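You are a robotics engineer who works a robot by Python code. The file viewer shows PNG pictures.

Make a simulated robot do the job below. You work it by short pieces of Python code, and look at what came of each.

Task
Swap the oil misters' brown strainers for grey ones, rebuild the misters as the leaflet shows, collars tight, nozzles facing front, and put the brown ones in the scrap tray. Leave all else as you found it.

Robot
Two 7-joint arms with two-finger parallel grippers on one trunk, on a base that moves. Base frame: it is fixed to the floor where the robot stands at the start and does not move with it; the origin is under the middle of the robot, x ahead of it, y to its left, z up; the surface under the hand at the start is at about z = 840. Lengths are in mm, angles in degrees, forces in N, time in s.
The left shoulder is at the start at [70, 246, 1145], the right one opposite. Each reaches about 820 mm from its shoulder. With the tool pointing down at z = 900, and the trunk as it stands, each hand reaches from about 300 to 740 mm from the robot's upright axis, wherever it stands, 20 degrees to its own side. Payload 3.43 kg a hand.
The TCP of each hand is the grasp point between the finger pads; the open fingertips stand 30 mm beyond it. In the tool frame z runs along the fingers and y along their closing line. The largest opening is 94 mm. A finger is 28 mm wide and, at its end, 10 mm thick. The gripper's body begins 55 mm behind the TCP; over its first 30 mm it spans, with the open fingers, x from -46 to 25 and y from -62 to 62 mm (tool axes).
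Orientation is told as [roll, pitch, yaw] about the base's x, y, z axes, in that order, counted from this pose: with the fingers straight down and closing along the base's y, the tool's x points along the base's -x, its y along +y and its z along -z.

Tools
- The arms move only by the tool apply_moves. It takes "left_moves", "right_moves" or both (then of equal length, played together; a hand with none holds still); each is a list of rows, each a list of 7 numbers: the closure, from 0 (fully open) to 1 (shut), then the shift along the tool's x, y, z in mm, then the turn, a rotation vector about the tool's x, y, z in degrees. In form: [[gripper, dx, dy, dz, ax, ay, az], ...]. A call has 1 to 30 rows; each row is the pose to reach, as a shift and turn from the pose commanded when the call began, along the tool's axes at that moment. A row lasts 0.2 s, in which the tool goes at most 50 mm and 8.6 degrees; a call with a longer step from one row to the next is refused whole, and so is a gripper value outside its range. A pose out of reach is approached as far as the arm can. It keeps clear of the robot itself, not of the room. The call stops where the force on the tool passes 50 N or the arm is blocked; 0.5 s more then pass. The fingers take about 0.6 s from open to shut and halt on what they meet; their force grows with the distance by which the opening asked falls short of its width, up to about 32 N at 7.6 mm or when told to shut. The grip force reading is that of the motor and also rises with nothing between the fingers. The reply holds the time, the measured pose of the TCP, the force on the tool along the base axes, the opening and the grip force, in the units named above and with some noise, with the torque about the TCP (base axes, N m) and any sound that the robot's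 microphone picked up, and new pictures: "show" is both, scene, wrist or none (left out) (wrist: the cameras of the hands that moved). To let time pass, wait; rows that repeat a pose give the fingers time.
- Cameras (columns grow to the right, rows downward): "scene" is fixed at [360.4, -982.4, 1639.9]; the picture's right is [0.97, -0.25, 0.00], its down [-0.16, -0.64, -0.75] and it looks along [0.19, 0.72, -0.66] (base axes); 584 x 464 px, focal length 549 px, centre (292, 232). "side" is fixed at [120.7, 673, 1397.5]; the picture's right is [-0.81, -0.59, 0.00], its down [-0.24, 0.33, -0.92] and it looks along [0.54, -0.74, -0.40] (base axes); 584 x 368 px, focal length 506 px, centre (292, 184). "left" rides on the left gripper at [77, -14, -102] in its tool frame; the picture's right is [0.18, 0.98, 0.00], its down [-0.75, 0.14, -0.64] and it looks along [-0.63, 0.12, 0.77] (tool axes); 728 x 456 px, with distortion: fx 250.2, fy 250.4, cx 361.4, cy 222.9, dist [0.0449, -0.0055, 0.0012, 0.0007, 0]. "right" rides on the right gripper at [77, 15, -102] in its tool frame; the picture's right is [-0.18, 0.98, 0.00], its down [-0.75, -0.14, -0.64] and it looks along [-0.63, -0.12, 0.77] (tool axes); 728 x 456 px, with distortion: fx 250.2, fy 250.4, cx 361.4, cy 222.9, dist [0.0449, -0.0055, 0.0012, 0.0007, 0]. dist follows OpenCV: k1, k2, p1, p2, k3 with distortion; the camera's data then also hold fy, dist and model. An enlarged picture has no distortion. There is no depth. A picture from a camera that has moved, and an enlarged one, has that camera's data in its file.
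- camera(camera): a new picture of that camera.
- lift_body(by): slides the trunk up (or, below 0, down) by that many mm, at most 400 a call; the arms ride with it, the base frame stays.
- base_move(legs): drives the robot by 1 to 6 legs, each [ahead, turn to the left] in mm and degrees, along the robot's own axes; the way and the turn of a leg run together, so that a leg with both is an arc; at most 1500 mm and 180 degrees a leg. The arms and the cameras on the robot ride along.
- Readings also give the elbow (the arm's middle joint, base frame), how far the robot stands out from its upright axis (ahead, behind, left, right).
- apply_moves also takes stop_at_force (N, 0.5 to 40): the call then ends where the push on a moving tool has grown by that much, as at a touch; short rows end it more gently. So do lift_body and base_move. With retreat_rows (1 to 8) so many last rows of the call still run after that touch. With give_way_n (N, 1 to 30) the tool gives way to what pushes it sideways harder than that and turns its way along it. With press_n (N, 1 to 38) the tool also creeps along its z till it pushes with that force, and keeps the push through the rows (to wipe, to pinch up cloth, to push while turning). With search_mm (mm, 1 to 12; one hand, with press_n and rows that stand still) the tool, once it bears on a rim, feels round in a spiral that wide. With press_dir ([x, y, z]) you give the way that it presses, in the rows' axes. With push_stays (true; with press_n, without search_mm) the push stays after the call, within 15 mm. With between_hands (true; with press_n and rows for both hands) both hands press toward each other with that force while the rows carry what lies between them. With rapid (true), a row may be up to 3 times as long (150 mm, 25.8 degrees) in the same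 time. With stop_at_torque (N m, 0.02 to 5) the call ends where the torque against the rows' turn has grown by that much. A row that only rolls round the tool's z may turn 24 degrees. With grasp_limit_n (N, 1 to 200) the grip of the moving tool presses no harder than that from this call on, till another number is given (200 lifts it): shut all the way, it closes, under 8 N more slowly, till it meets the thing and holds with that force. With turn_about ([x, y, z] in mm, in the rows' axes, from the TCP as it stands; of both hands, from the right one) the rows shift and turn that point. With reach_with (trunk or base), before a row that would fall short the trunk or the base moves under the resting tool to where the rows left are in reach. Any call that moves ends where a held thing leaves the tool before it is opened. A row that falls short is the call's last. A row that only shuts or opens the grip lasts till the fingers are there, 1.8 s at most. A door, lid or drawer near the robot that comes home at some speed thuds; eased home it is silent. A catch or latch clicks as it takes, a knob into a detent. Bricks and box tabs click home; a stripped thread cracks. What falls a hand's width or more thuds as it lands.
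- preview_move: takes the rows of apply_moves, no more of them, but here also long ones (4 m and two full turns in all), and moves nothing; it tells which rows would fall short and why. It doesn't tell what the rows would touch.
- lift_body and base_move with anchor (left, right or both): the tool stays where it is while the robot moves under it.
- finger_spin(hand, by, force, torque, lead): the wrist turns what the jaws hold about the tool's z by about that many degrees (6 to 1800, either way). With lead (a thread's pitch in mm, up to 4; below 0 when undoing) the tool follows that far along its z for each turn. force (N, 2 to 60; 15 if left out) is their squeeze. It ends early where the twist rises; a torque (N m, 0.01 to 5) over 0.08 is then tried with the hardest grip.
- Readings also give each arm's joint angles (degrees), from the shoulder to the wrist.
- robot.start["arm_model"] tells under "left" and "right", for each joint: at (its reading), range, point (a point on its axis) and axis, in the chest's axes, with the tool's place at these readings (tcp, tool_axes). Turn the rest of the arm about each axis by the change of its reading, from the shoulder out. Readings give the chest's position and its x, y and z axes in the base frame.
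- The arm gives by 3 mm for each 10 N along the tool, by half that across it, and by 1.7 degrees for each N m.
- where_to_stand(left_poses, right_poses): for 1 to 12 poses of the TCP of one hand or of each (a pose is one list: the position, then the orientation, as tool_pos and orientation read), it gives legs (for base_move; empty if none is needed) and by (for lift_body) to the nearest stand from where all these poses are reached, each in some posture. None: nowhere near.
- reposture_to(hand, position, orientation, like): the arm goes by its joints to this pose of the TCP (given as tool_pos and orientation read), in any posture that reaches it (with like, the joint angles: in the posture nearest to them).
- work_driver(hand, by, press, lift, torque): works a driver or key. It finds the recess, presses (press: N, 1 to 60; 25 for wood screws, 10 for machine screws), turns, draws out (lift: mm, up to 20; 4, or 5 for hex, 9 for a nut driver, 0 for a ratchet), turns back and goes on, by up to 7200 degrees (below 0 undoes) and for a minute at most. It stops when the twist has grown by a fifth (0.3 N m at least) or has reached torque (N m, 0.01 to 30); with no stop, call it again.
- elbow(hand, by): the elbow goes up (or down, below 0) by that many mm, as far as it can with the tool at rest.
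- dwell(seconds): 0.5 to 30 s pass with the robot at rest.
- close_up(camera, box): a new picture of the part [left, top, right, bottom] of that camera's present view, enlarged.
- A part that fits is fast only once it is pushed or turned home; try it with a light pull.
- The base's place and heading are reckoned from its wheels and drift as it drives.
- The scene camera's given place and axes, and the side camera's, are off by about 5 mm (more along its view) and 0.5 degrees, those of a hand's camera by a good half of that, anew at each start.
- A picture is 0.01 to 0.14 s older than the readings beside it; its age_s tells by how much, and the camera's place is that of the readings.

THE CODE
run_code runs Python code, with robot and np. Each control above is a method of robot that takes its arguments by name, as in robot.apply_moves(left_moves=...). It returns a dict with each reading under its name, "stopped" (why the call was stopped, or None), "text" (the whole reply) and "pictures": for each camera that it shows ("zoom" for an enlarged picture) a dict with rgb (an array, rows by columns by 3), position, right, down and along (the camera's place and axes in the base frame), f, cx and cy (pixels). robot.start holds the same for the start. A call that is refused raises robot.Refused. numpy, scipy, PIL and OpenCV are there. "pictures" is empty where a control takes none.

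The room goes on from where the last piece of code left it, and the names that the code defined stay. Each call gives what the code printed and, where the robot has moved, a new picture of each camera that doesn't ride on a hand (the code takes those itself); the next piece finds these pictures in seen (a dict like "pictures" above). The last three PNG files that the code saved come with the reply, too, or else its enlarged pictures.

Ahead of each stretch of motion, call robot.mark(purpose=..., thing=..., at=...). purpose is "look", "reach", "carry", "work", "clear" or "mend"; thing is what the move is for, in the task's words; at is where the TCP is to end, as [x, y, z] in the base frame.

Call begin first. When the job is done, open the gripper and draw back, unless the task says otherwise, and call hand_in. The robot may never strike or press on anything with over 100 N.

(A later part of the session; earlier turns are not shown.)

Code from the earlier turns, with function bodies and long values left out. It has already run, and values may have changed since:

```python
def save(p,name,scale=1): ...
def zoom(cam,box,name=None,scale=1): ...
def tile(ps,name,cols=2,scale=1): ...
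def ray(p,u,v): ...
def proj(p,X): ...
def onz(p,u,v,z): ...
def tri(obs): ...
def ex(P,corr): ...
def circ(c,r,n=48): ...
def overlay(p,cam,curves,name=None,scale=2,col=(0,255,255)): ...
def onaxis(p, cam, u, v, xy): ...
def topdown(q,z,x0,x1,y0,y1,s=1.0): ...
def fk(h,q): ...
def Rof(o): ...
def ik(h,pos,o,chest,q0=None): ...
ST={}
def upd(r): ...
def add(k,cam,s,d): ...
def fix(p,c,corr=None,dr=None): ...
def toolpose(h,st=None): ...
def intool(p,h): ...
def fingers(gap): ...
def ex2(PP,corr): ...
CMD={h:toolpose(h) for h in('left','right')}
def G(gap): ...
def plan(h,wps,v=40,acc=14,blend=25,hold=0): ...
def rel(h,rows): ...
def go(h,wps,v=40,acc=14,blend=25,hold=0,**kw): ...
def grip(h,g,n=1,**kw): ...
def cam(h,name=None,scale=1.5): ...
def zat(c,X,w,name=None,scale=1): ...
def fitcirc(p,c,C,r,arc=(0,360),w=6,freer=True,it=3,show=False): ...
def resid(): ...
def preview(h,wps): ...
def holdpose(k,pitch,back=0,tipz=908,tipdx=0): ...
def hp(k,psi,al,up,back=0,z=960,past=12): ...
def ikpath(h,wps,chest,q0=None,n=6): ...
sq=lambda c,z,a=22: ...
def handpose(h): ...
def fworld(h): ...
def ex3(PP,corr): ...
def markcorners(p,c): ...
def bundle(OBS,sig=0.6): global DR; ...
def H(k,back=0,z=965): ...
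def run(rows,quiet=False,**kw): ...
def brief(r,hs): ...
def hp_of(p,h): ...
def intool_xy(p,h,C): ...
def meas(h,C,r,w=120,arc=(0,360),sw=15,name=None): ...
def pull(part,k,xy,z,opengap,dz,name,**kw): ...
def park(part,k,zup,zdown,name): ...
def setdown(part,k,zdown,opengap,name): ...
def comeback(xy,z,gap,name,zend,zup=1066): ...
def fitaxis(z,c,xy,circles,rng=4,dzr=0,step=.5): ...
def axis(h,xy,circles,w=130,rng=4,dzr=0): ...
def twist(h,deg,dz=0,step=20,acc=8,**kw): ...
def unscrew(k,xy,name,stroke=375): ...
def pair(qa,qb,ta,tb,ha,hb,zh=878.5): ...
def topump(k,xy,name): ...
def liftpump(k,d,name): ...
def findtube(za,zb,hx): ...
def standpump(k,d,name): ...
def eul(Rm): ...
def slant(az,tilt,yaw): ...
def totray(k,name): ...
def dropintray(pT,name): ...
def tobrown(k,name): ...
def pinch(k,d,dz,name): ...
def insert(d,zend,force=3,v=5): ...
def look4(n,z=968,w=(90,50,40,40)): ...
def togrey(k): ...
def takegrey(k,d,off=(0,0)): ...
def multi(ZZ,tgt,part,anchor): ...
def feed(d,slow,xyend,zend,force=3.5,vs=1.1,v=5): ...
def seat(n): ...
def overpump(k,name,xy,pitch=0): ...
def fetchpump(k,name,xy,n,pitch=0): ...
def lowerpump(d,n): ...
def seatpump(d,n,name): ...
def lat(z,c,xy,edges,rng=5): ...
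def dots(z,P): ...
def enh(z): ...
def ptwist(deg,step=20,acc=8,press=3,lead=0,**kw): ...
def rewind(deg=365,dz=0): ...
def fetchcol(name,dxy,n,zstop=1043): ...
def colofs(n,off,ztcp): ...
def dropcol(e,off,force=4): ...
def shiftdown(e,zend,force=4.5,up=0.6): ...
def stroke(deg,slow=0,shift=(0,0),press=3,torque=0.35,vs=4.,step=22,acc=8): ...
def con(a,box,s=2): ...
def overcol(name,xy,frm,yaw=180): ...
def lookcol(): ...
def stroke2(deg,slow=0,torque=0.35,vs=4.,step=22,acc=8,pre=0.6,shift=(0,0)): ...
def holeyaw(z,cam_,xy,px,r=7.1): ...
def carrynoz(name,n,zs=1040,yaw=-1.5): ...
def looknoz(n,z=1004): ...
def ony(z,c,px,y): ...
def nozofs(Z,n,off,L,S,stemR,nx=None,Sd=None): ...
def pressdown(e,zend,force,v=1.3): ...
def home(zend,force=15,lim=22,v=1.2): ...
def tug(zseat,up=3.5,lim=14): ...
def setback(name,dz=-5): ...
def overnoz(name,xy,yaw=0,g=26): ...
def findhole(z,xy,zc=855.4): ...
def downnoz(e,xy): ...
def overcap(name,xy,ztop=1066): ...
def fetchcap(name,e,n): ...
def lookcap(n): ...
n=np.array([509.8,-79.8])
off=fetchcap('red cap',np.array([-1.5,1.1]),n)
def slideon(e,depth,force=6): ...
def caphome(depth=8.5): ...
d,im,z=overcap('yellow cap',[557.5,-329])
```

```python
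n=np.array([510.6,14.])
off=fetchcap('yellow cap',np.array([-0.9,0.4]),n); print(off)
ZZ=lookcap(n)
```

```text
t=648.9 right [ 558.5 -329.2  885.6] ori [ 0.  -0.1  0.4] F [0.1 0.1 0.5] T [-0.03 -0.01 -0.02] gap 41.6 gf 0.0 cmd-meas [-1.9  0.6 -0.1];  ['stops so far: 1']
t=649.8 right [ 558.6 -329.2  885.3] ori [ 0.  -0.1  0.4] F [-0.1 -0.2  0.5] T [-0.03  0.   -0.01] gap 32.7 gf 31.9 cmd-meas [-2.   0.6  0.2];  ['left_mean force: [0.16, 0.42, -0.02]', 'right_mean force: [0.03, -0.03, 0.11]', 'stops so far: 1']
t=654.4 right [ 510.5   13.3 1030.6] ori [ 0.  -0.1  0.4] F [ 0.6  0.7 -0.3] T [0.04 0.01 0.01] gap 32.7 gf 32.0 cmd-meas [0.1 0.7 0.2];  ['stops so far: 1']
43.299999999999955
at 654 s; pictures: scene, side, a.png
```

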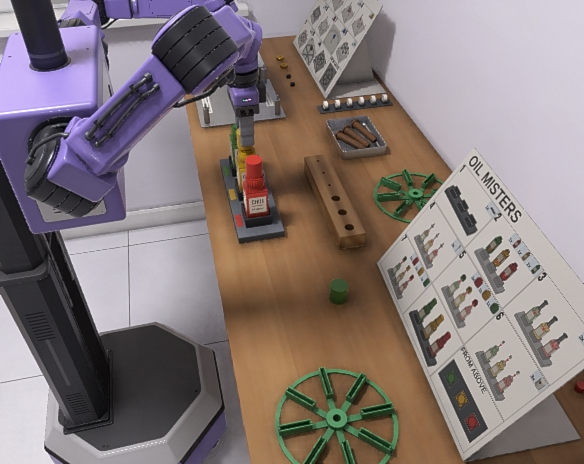

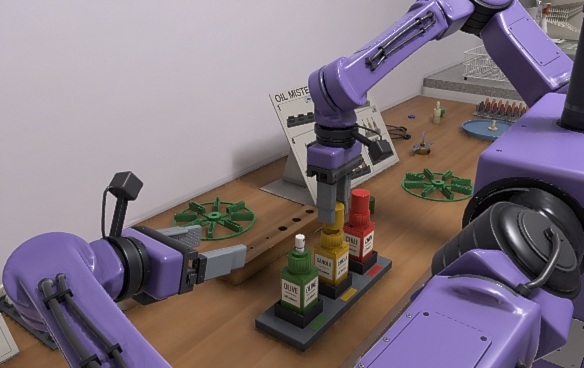

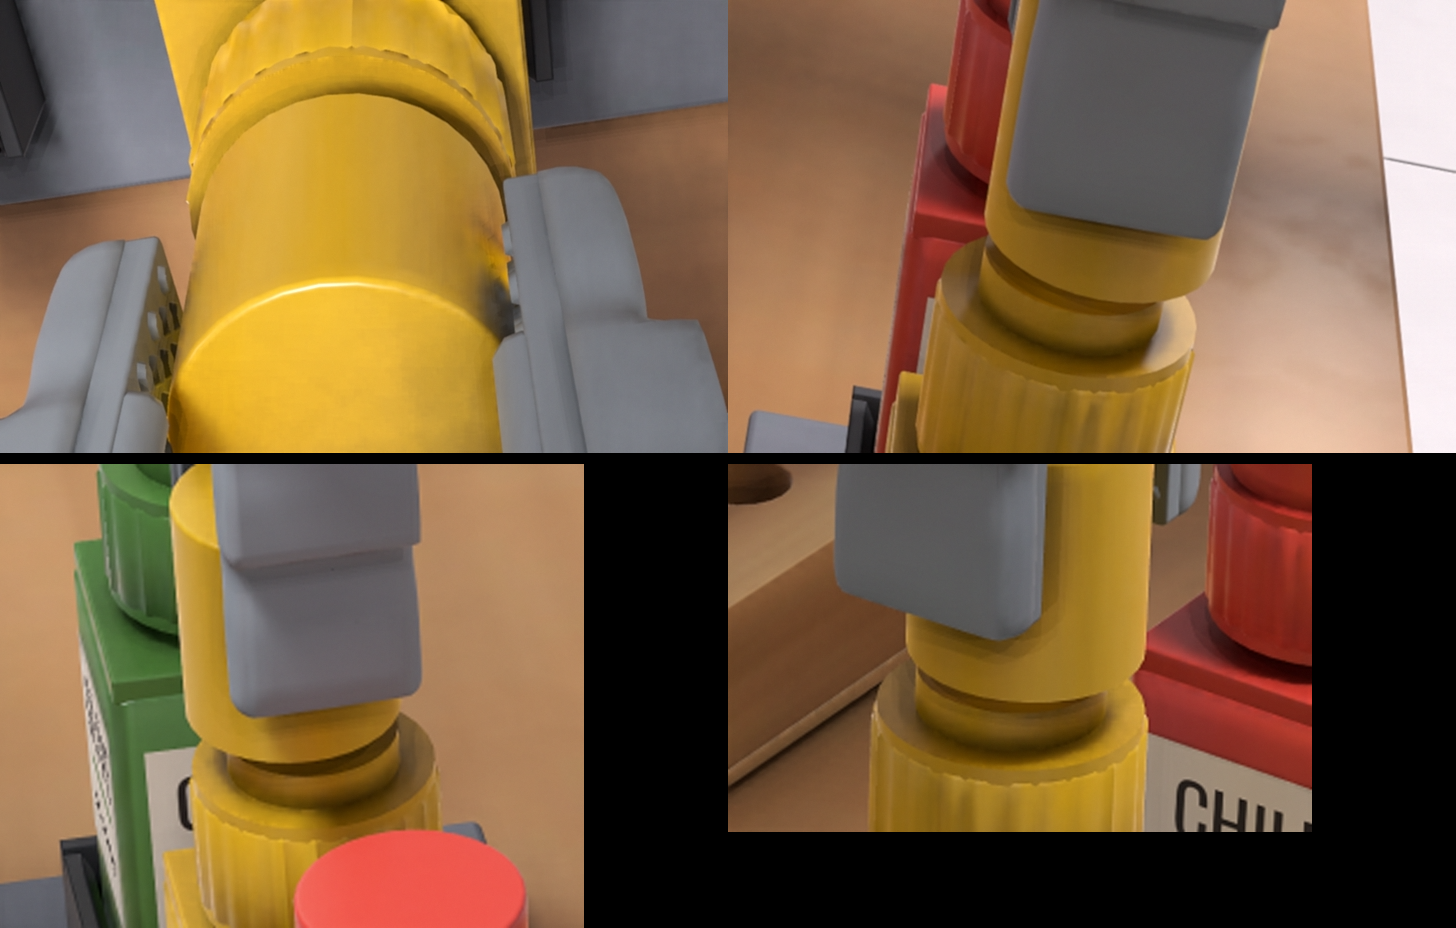

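```python
robot.mark(purpose='work',thing='yellow cap',at=[513,13.7,1021])
c,Rm=CMD['right']; e=np.array([2.6,-0.35,0])
P=[c+e*.5+[0,0,-.2],c+e*.9+[0,0,-.7],c+e+[0,0,-1.4]]+[c+e+[0,0,-z] for z in np.arange(2.5,14,1.3)]
r=run({'right':[(p,Rm,1.) for p in P]},stop_at_force=6); print(r.get('heard'),'cap bottom',ST['right_tool_pos'][2]-off)
ZZ=lookcap(n)
```

```text
t=656.5 right [ 513.8   12.7 1025.1] ori [ 0.  -0.1  0.4] F [-0.5 -0.4  1.6] T [-0.02  0.04 -0.03] gap 32.7 gf 31.7 cmd-meas [-0.6  1.   0. ];  ['stops so far: 1', "stopped in row 8 (right hand): the force on the tool changed by as much as was asked; the commanded pose now lies on the row's line, as far along as t"]
None cap bottom 981.8
at 657 s; pictures: scene, side, a.png
```

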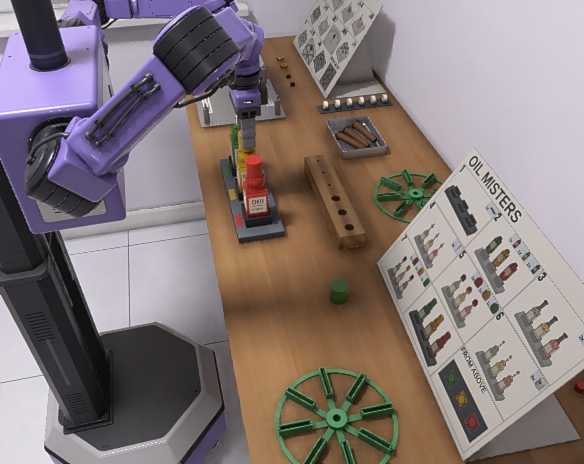

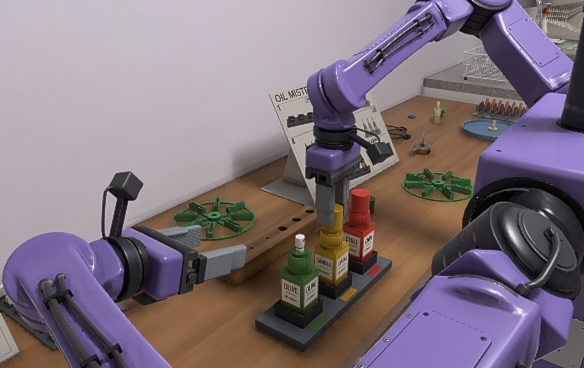

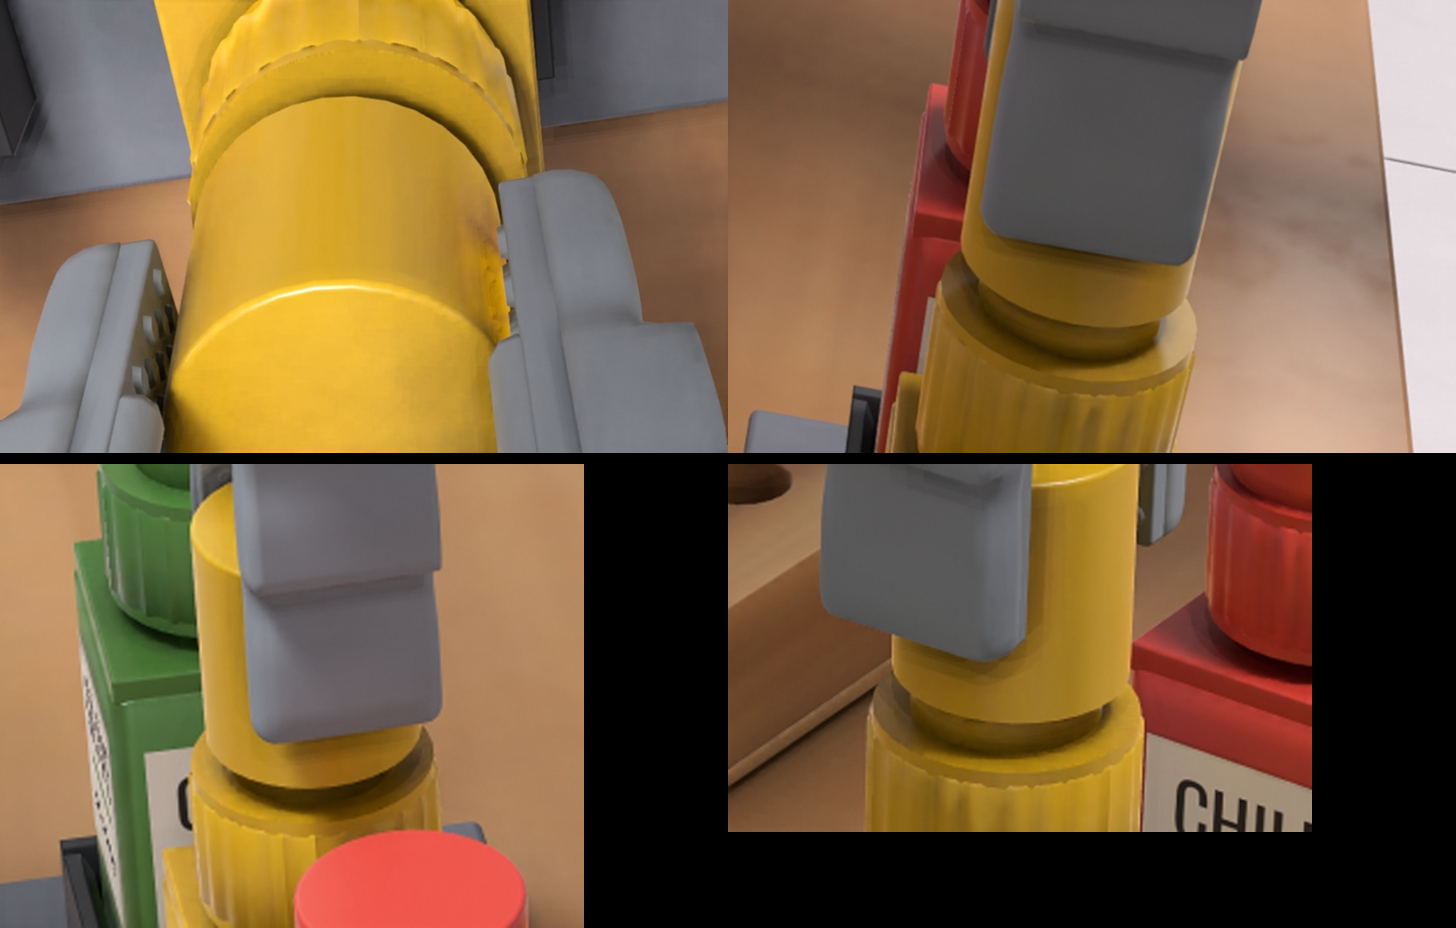

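```python
c,Rm=CMD['right']; e=np.array([-0.2,1.3,0])
P=[c+e*.3+[0,0,1.2],c+e+[0,0,1.4],c+e+[0,0,.8]]+[c+e+[0,0,-z] for z in np.arange(.3,9,1.2)]
r=run({'right':[(p,Rm,1.) for p in P]},stop_at_force=7); print(r.get('heard'),'cap bottom',ST['right_tool_pos'][2]-off)
ZZ=lookcap(n)
```

```text
t=659.6 right [ 513.2   13.9 1022.7] ori [ 0.  -0.1  0.4] F [0.  0.  0.8] T [ 0.01  0.04 -0.02] gap 32.7 gf 31.8 cmd-meas [-0.2  1.1  0. ];  ['stops so far: 1', "stopped in row 11 (right hand): the force on the tool changed by as much as was asked; the commanded pose now lies on the row's line, as far along as "]
None cap bottom 979.4000000000001
at 660 s; pictures: scene, side, a.png
```

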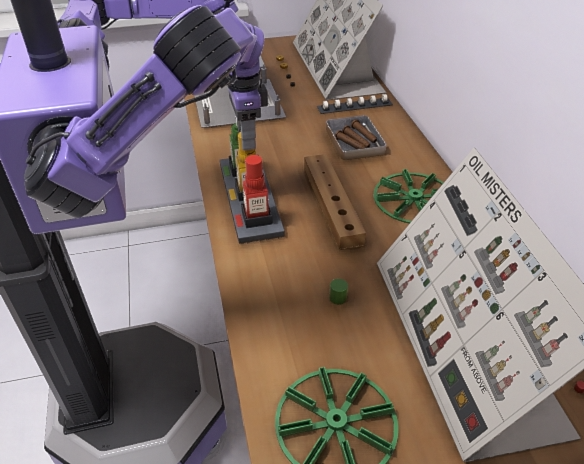

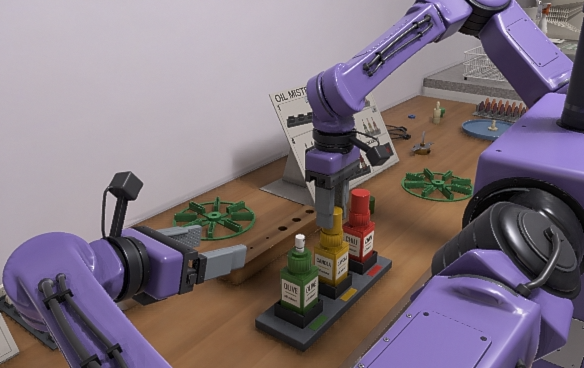

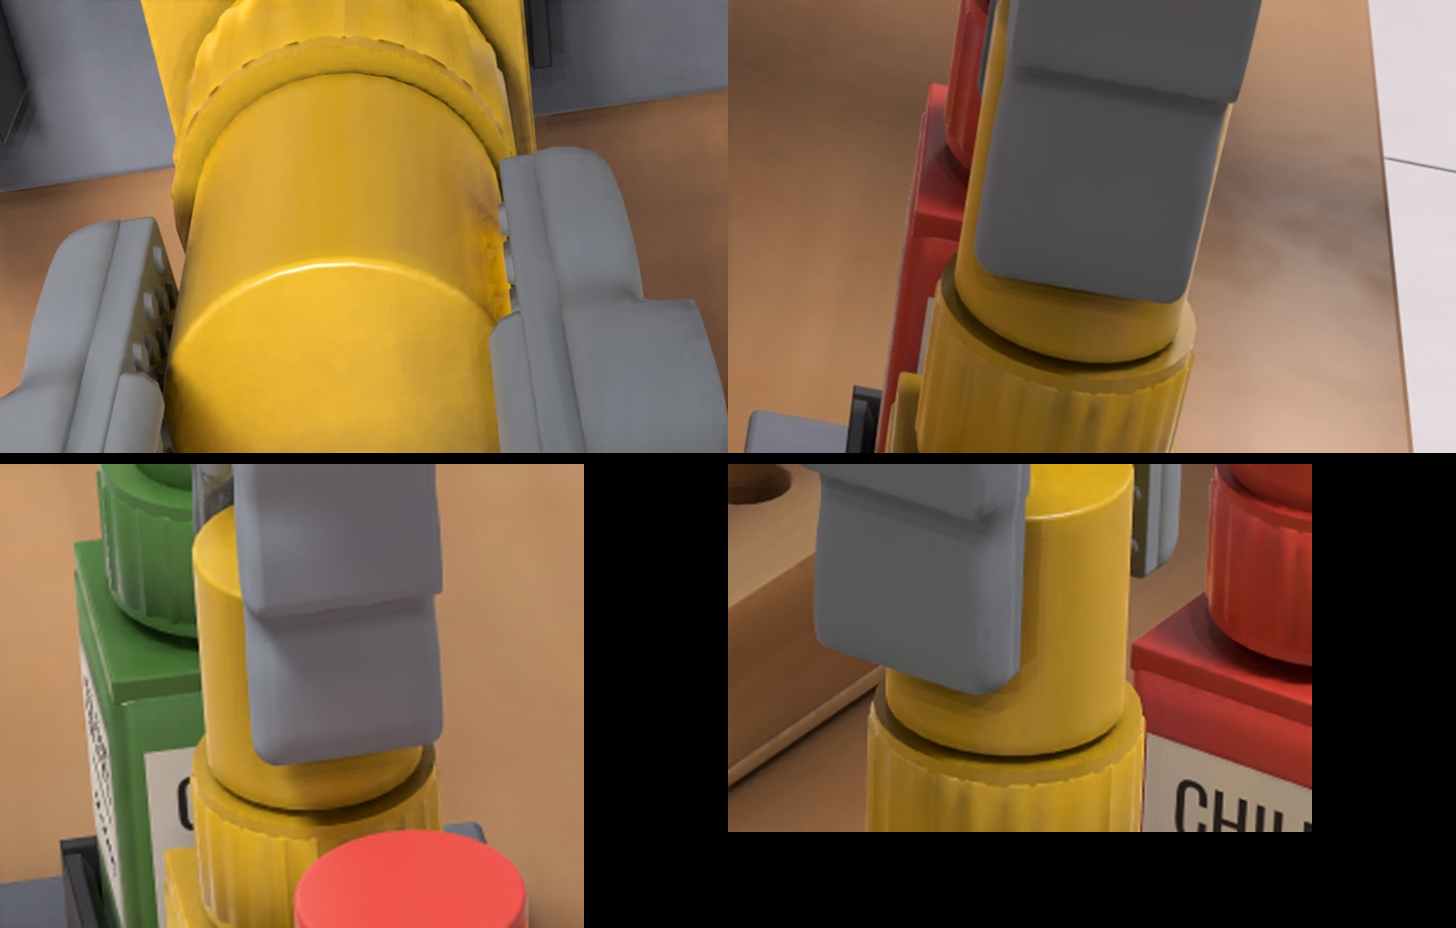

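```python
print(caphome())
```

```text
t=661.5 right [ 512.7   13.9 1021.4] ori [ 0.2 -0.1  0.4] F [ 0.8 -1.1 19.6] T [-0.04  0.06  0.03] gap 32.7 gf 31.8 cmd-meas [ 0.3  1.1 -8.1];  ['heard: snap', 'stops so far: 1']
heard snap
t=662.7 right [ 512.9   14.6 1022.6] ori [0.  0.  0.5] F [ 0.   0.4 -0.2] T [-0.02  0.01  0.01] gap 32.7 gf 32.5 cmd-meas [0.1 0.4 1.6];  ['left_mean force: [-0.26, 0.07, -0.15]', 'right_mean force: [0.06, 0.07, -0.88]', 'stops so far: 1']
pull [0.06, 0.07, -0.88] None
True
at 663 s; pictures: scene, side, a.png
```

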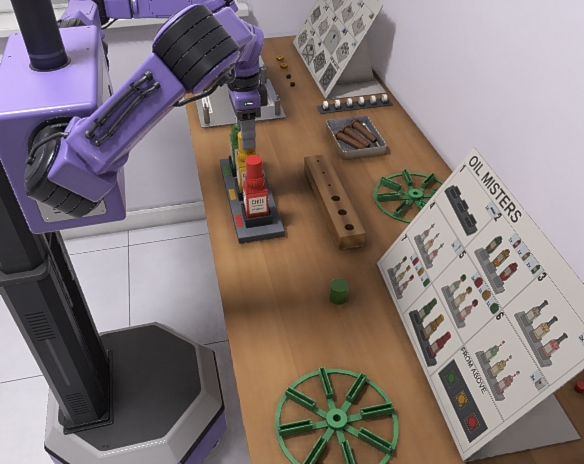

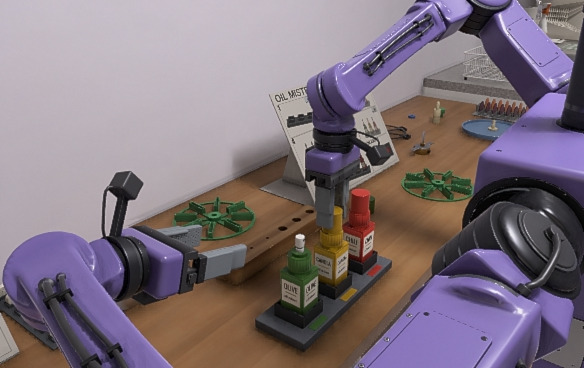

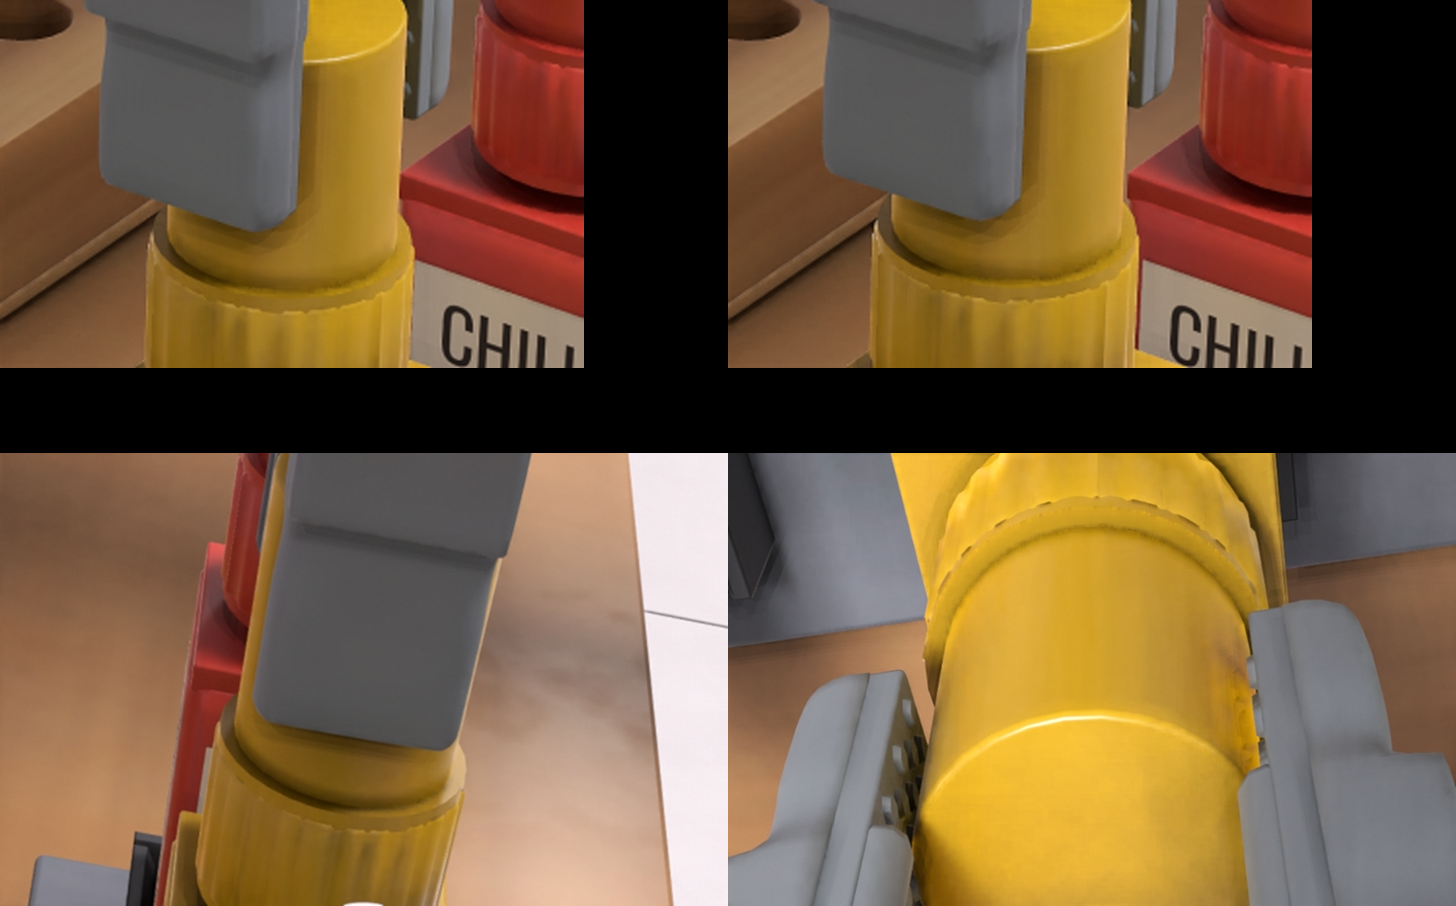

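```python
setback('yellow cap',-3.4)
grip('right',G(46),quiet=True)
d,im,z=overcap('green cap',[612.5,-328.8],1068)
tile([im,zat('side',[511,15,985],130)],'a.png')
```

```text
t=663.6 right [ 514.6   14.3 1021. ] ori [0.1 0.  0.5] F [-1.5  0.1  3. ] T [-0.04  0.05  0.  ] gap 32.7 gf 31.6 cmd-meas [-1.6  0.7 -0.2];  ['stops so far: 1']
t=668.0 right [ 615.2 -329.9  912. ] ori [-0.1  0.   0.6] F [-0.8 -0.5  0.1] T [0.01 0.   0.  ] gap 47.7 gf 0.1 cmd-meas [-2.7  1.1  2. ];  ['stops so far: 1']
axis [ 616.6 -330.4    1.5] score 0.81 rel hand [0.08 0.64] hand [ 616.52 -331.04  912.58]
at 668 s; pictures: scene, side, a.png
```

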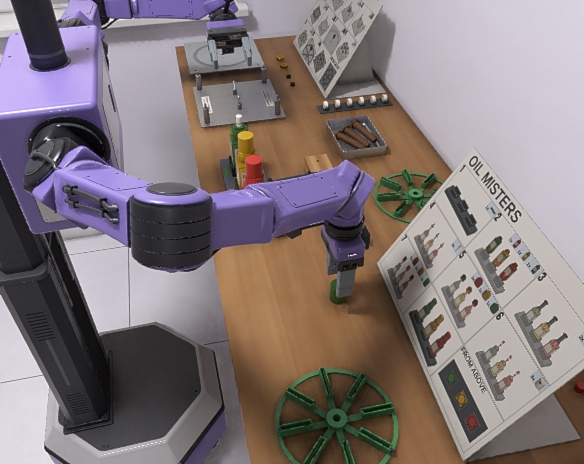

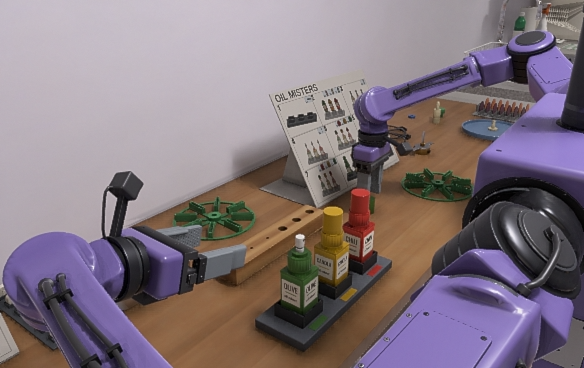

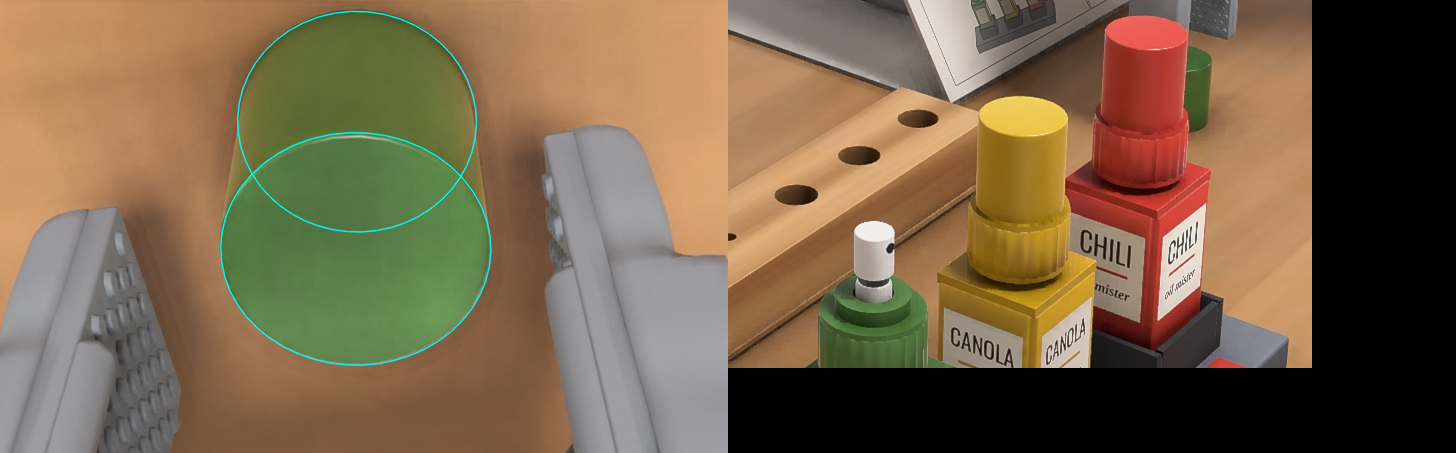

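```python
n=np.array([513.4,109.3])
off=fetchcap('green cap',np.array([0.8,0.2]),n); print(off)
ZZ=lookcap(n)
```

```text
t=669.7 right [ 615.  -329.5  883. ] ori [ 0.2 -0.5  0.4] F [-0.1 -0.2  0. ] T [0.01 0.   0.02] gap 42.0 gf 0.0 cmd-meas [-1.7  0.9  2.5];  ['stops so far: 1']
t=670.6 right [ 616.4 -330.5  883.7] ori [ 0.1 -0.5  0.4] F [-0.1  0.2 -0.3] T [ 0.    0.01 -0.04] gap 32.7 gf 31.5 cmd-meas [-3.1  1.9  1.8];  ['left_mean force: [-0.44, -0.23, 0.07]', 'right_mean force: [0.2, 0.03, 0.16]', 'stops so far: 1']
t=675.6 right [ 513.5  107.9 1027.5] ori [ 0.  -0.1  0.3] F [ 0.8  0.7 -0.6] T [ 0.01 -0.02  0.02] gap 32.7 gf 32.1 cmd-meas [-0.1  1.4  1.7];  ['stops so far: 1']
41.700000000000045
at 676 s; pictures: scene, side, a.png
```

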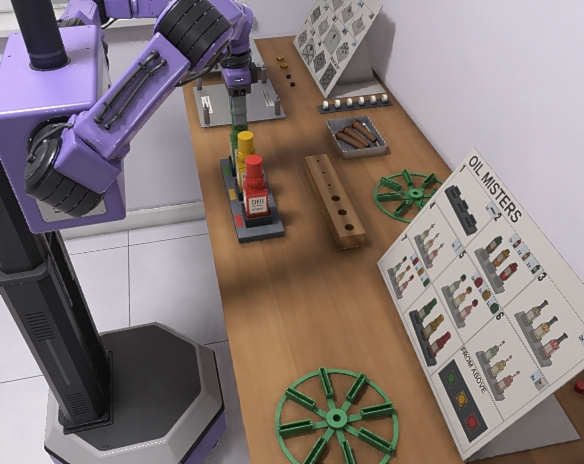

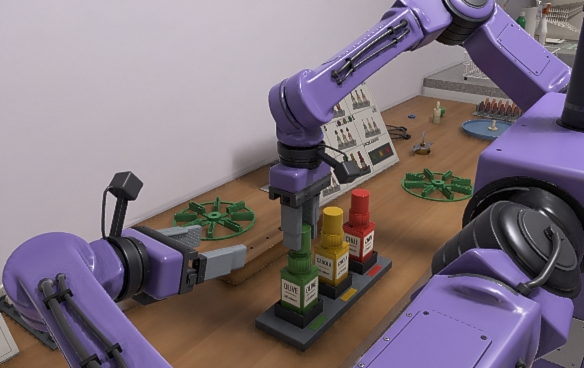

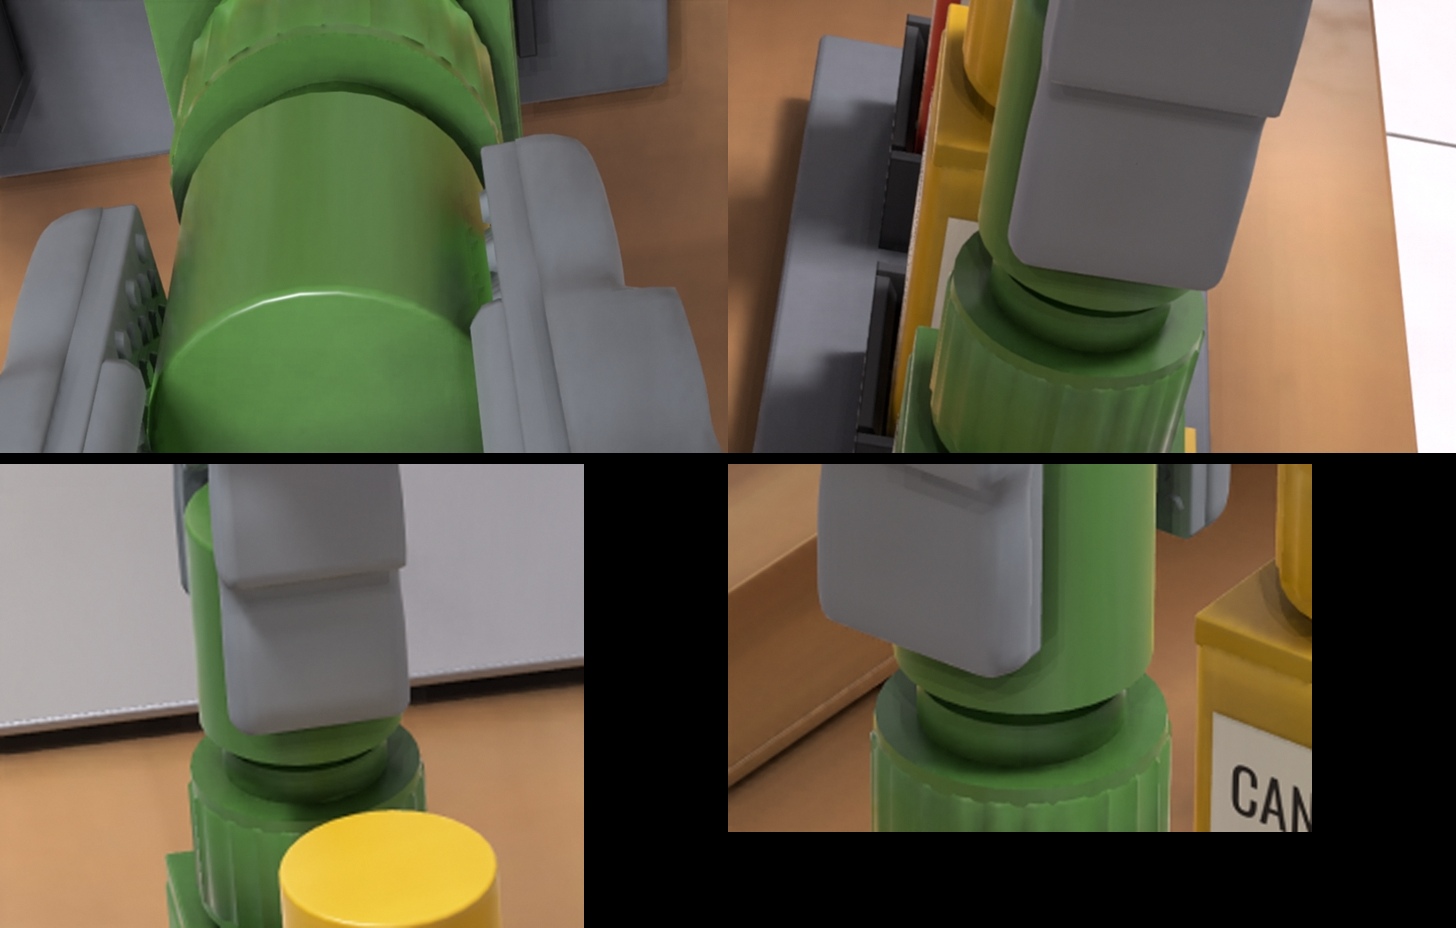

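```python
robot.mark(purpose='work',thing='green cap',at=[513.5,109.5,1019.5])
r=slideon([0.1,0.5],14)
ZZ=lookcap(n)
```

```text
t=678.5 right [ 513.3  109.2 1020.2] ori [ 0.  -0.1  0.3] F [-0.2 -0.8  1.4] T [-0.01  0.03  0.05] gap 32.7 gf 31.6 cmd-meas [0.2 0.6 0. ];  ['stops so far: 1', "stopped in row 11 (right hand): the force on the tool changed by as much as was asked; the commanded pose now lies on the row's line, as far along as "]
heard None cap bottom 978.5
at 678 s; pictures: scene, side, a.png
```

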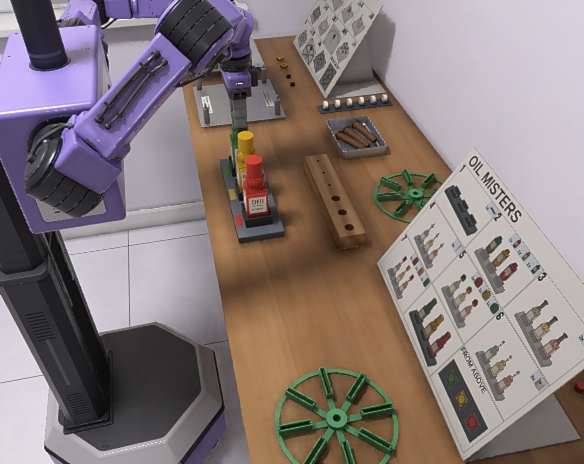

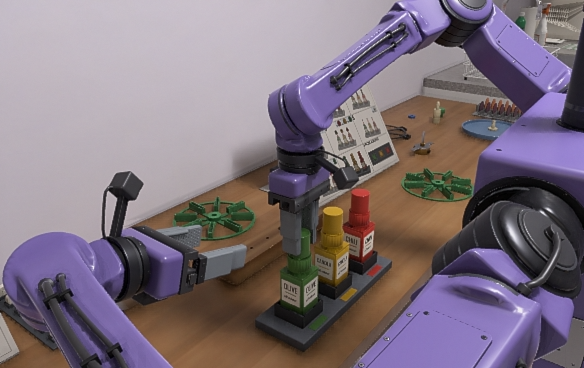

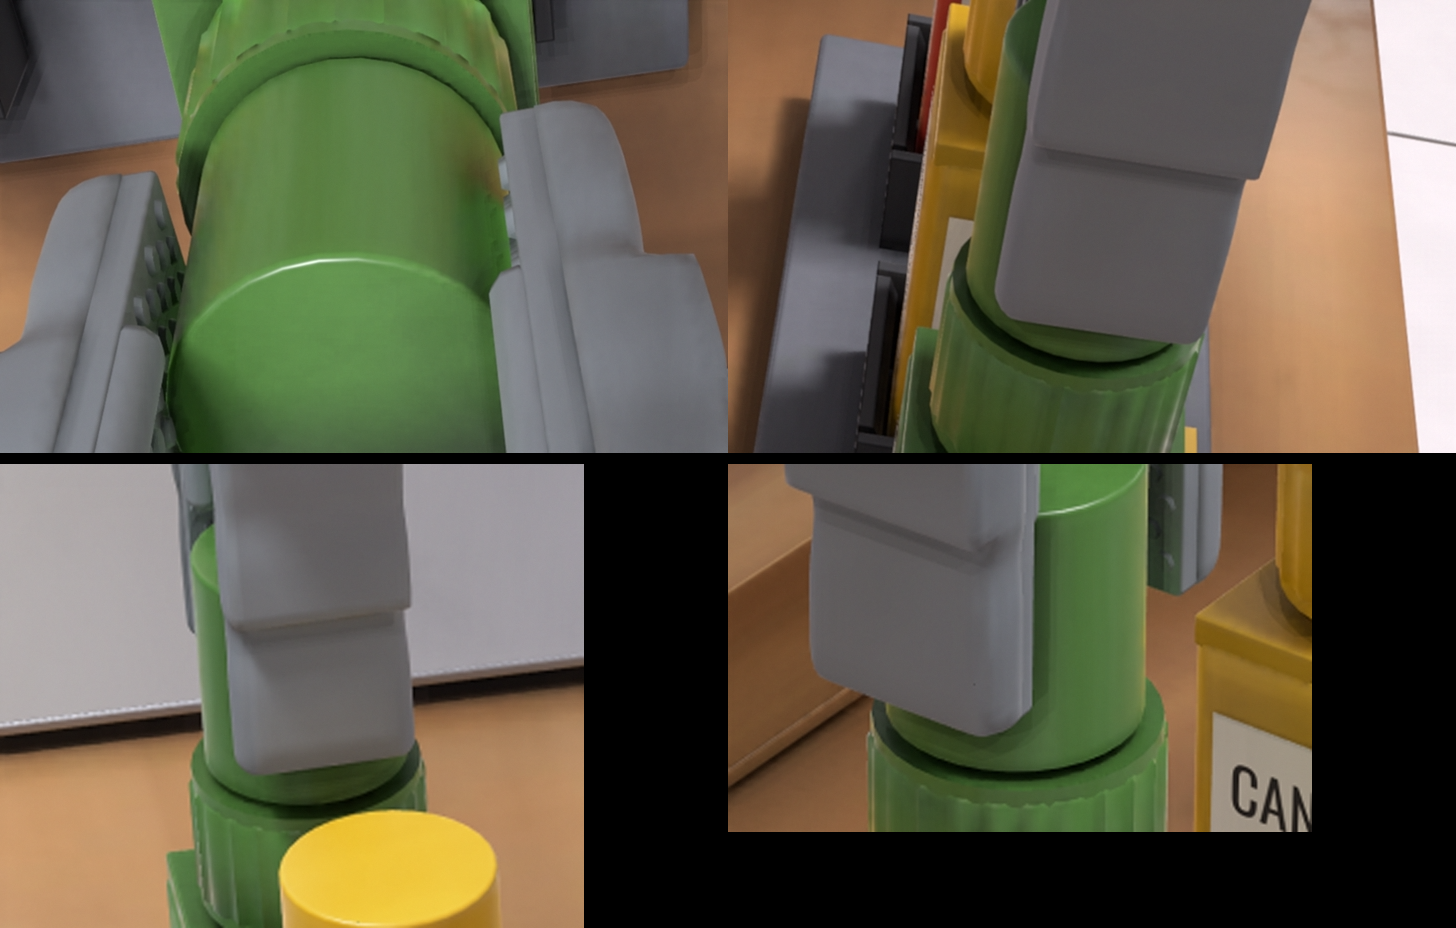

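```python
print(caphome())
```

```text
t=681.0 right [ 511.5  107.8 1019.1] ori [ 0.  -0.3  0.4] F [-1.1  0.1  0. ] T [-0.03  0.03 -0.01] gap 32.7 gf 31.9 cmd-meas [ 2.  2. -0.];  ['heard: snap', 'stops so far: 1', "stopped in row 8 (right hand): the force on the tool changed by as much as was asked; the commanded pose now lies on the row's line, as far along as t"]
heard snap
t=682.2 right [ 512.9  108.9 1018.9] ori [ 0.1 -0.4  0.3] F [ 1.   0.1 -0.5] T [ 0.02 -0.01  0.  ] gap 32.7 gf 32.5 cmd-meas [0.6 0.9 3. ];  ['left_mean force: [-0.18, -0.03, -0.19]', 'right_mean force: [0.28, 0.18, -0.44]', 'stops so far: 1']
pull [0.28, 0.18, -0.44] None
True
at 682 s; pictures: scene, side, a.png
```

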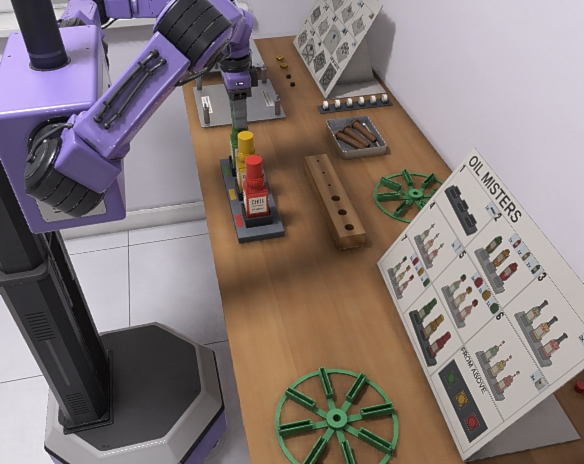

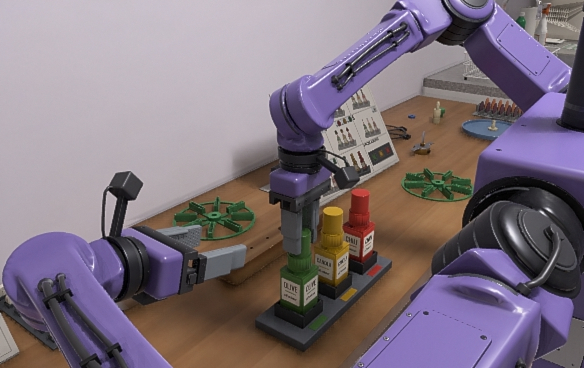

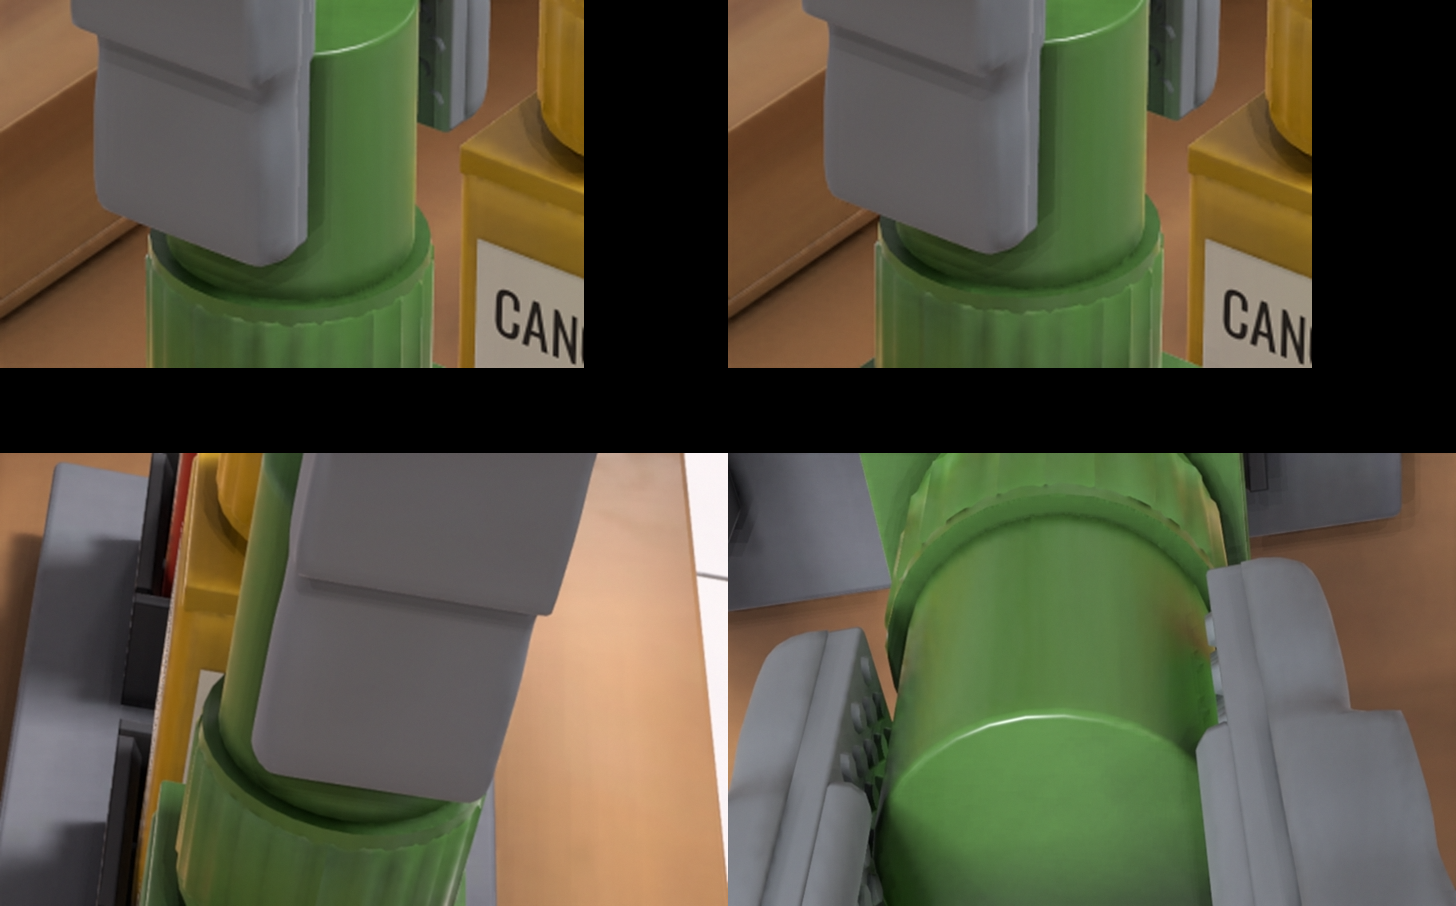

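```python
setback('green cap',-3.4)
grip('right',G(48),quiet=True)
c=CMD['right'][0]
robot.mark(purpose='clear',thing='oil misters',at=[480,-200,1120])
go('right',[([c[0],c[1],1090],None,G(52)),([480,-200,1120],[0,0,0],0.0)],v=40,acc=10,blend=25)
tile([zat('side',[511,15,930],260),zat('scene',[511,15,930],170),zoom('scene',[300,80,420,260]),cam('left')],'a.png')
tile([zat('side',[511,15,975],130),zat('side',[505,10,870],160),zoom('scene',[322,110,392,165]),cam('right')],'b.png')
print(ST['left_finger_gap'],ST['right_finger_gap'])
```

```text
t=683.2 right [ 513.1  108.7 1018.6] ori [-0.1 -0.6  0.3] F [1.2 0.4 2.7] T [-0.07 -0.03 -0.04] gap 32.7 gf 31.9 cmd-meas [ 0.4  1.1 -0.1];  ['stops so far: 1']
t=686.9 right [ 481.9 -201.7 1117.4] ori [ 0.1 -0.4  0.5] F [-0.7 -0.6 -0.1] T [ 0.01  0.01 -0.02] gap 93.7 gf 0.1 cmd-meas [-1.9  1.7  2.6];  ['stops so far: 1']
69.8 93.7
at 687 s; pictures: scene, side, a.png, b.png
```

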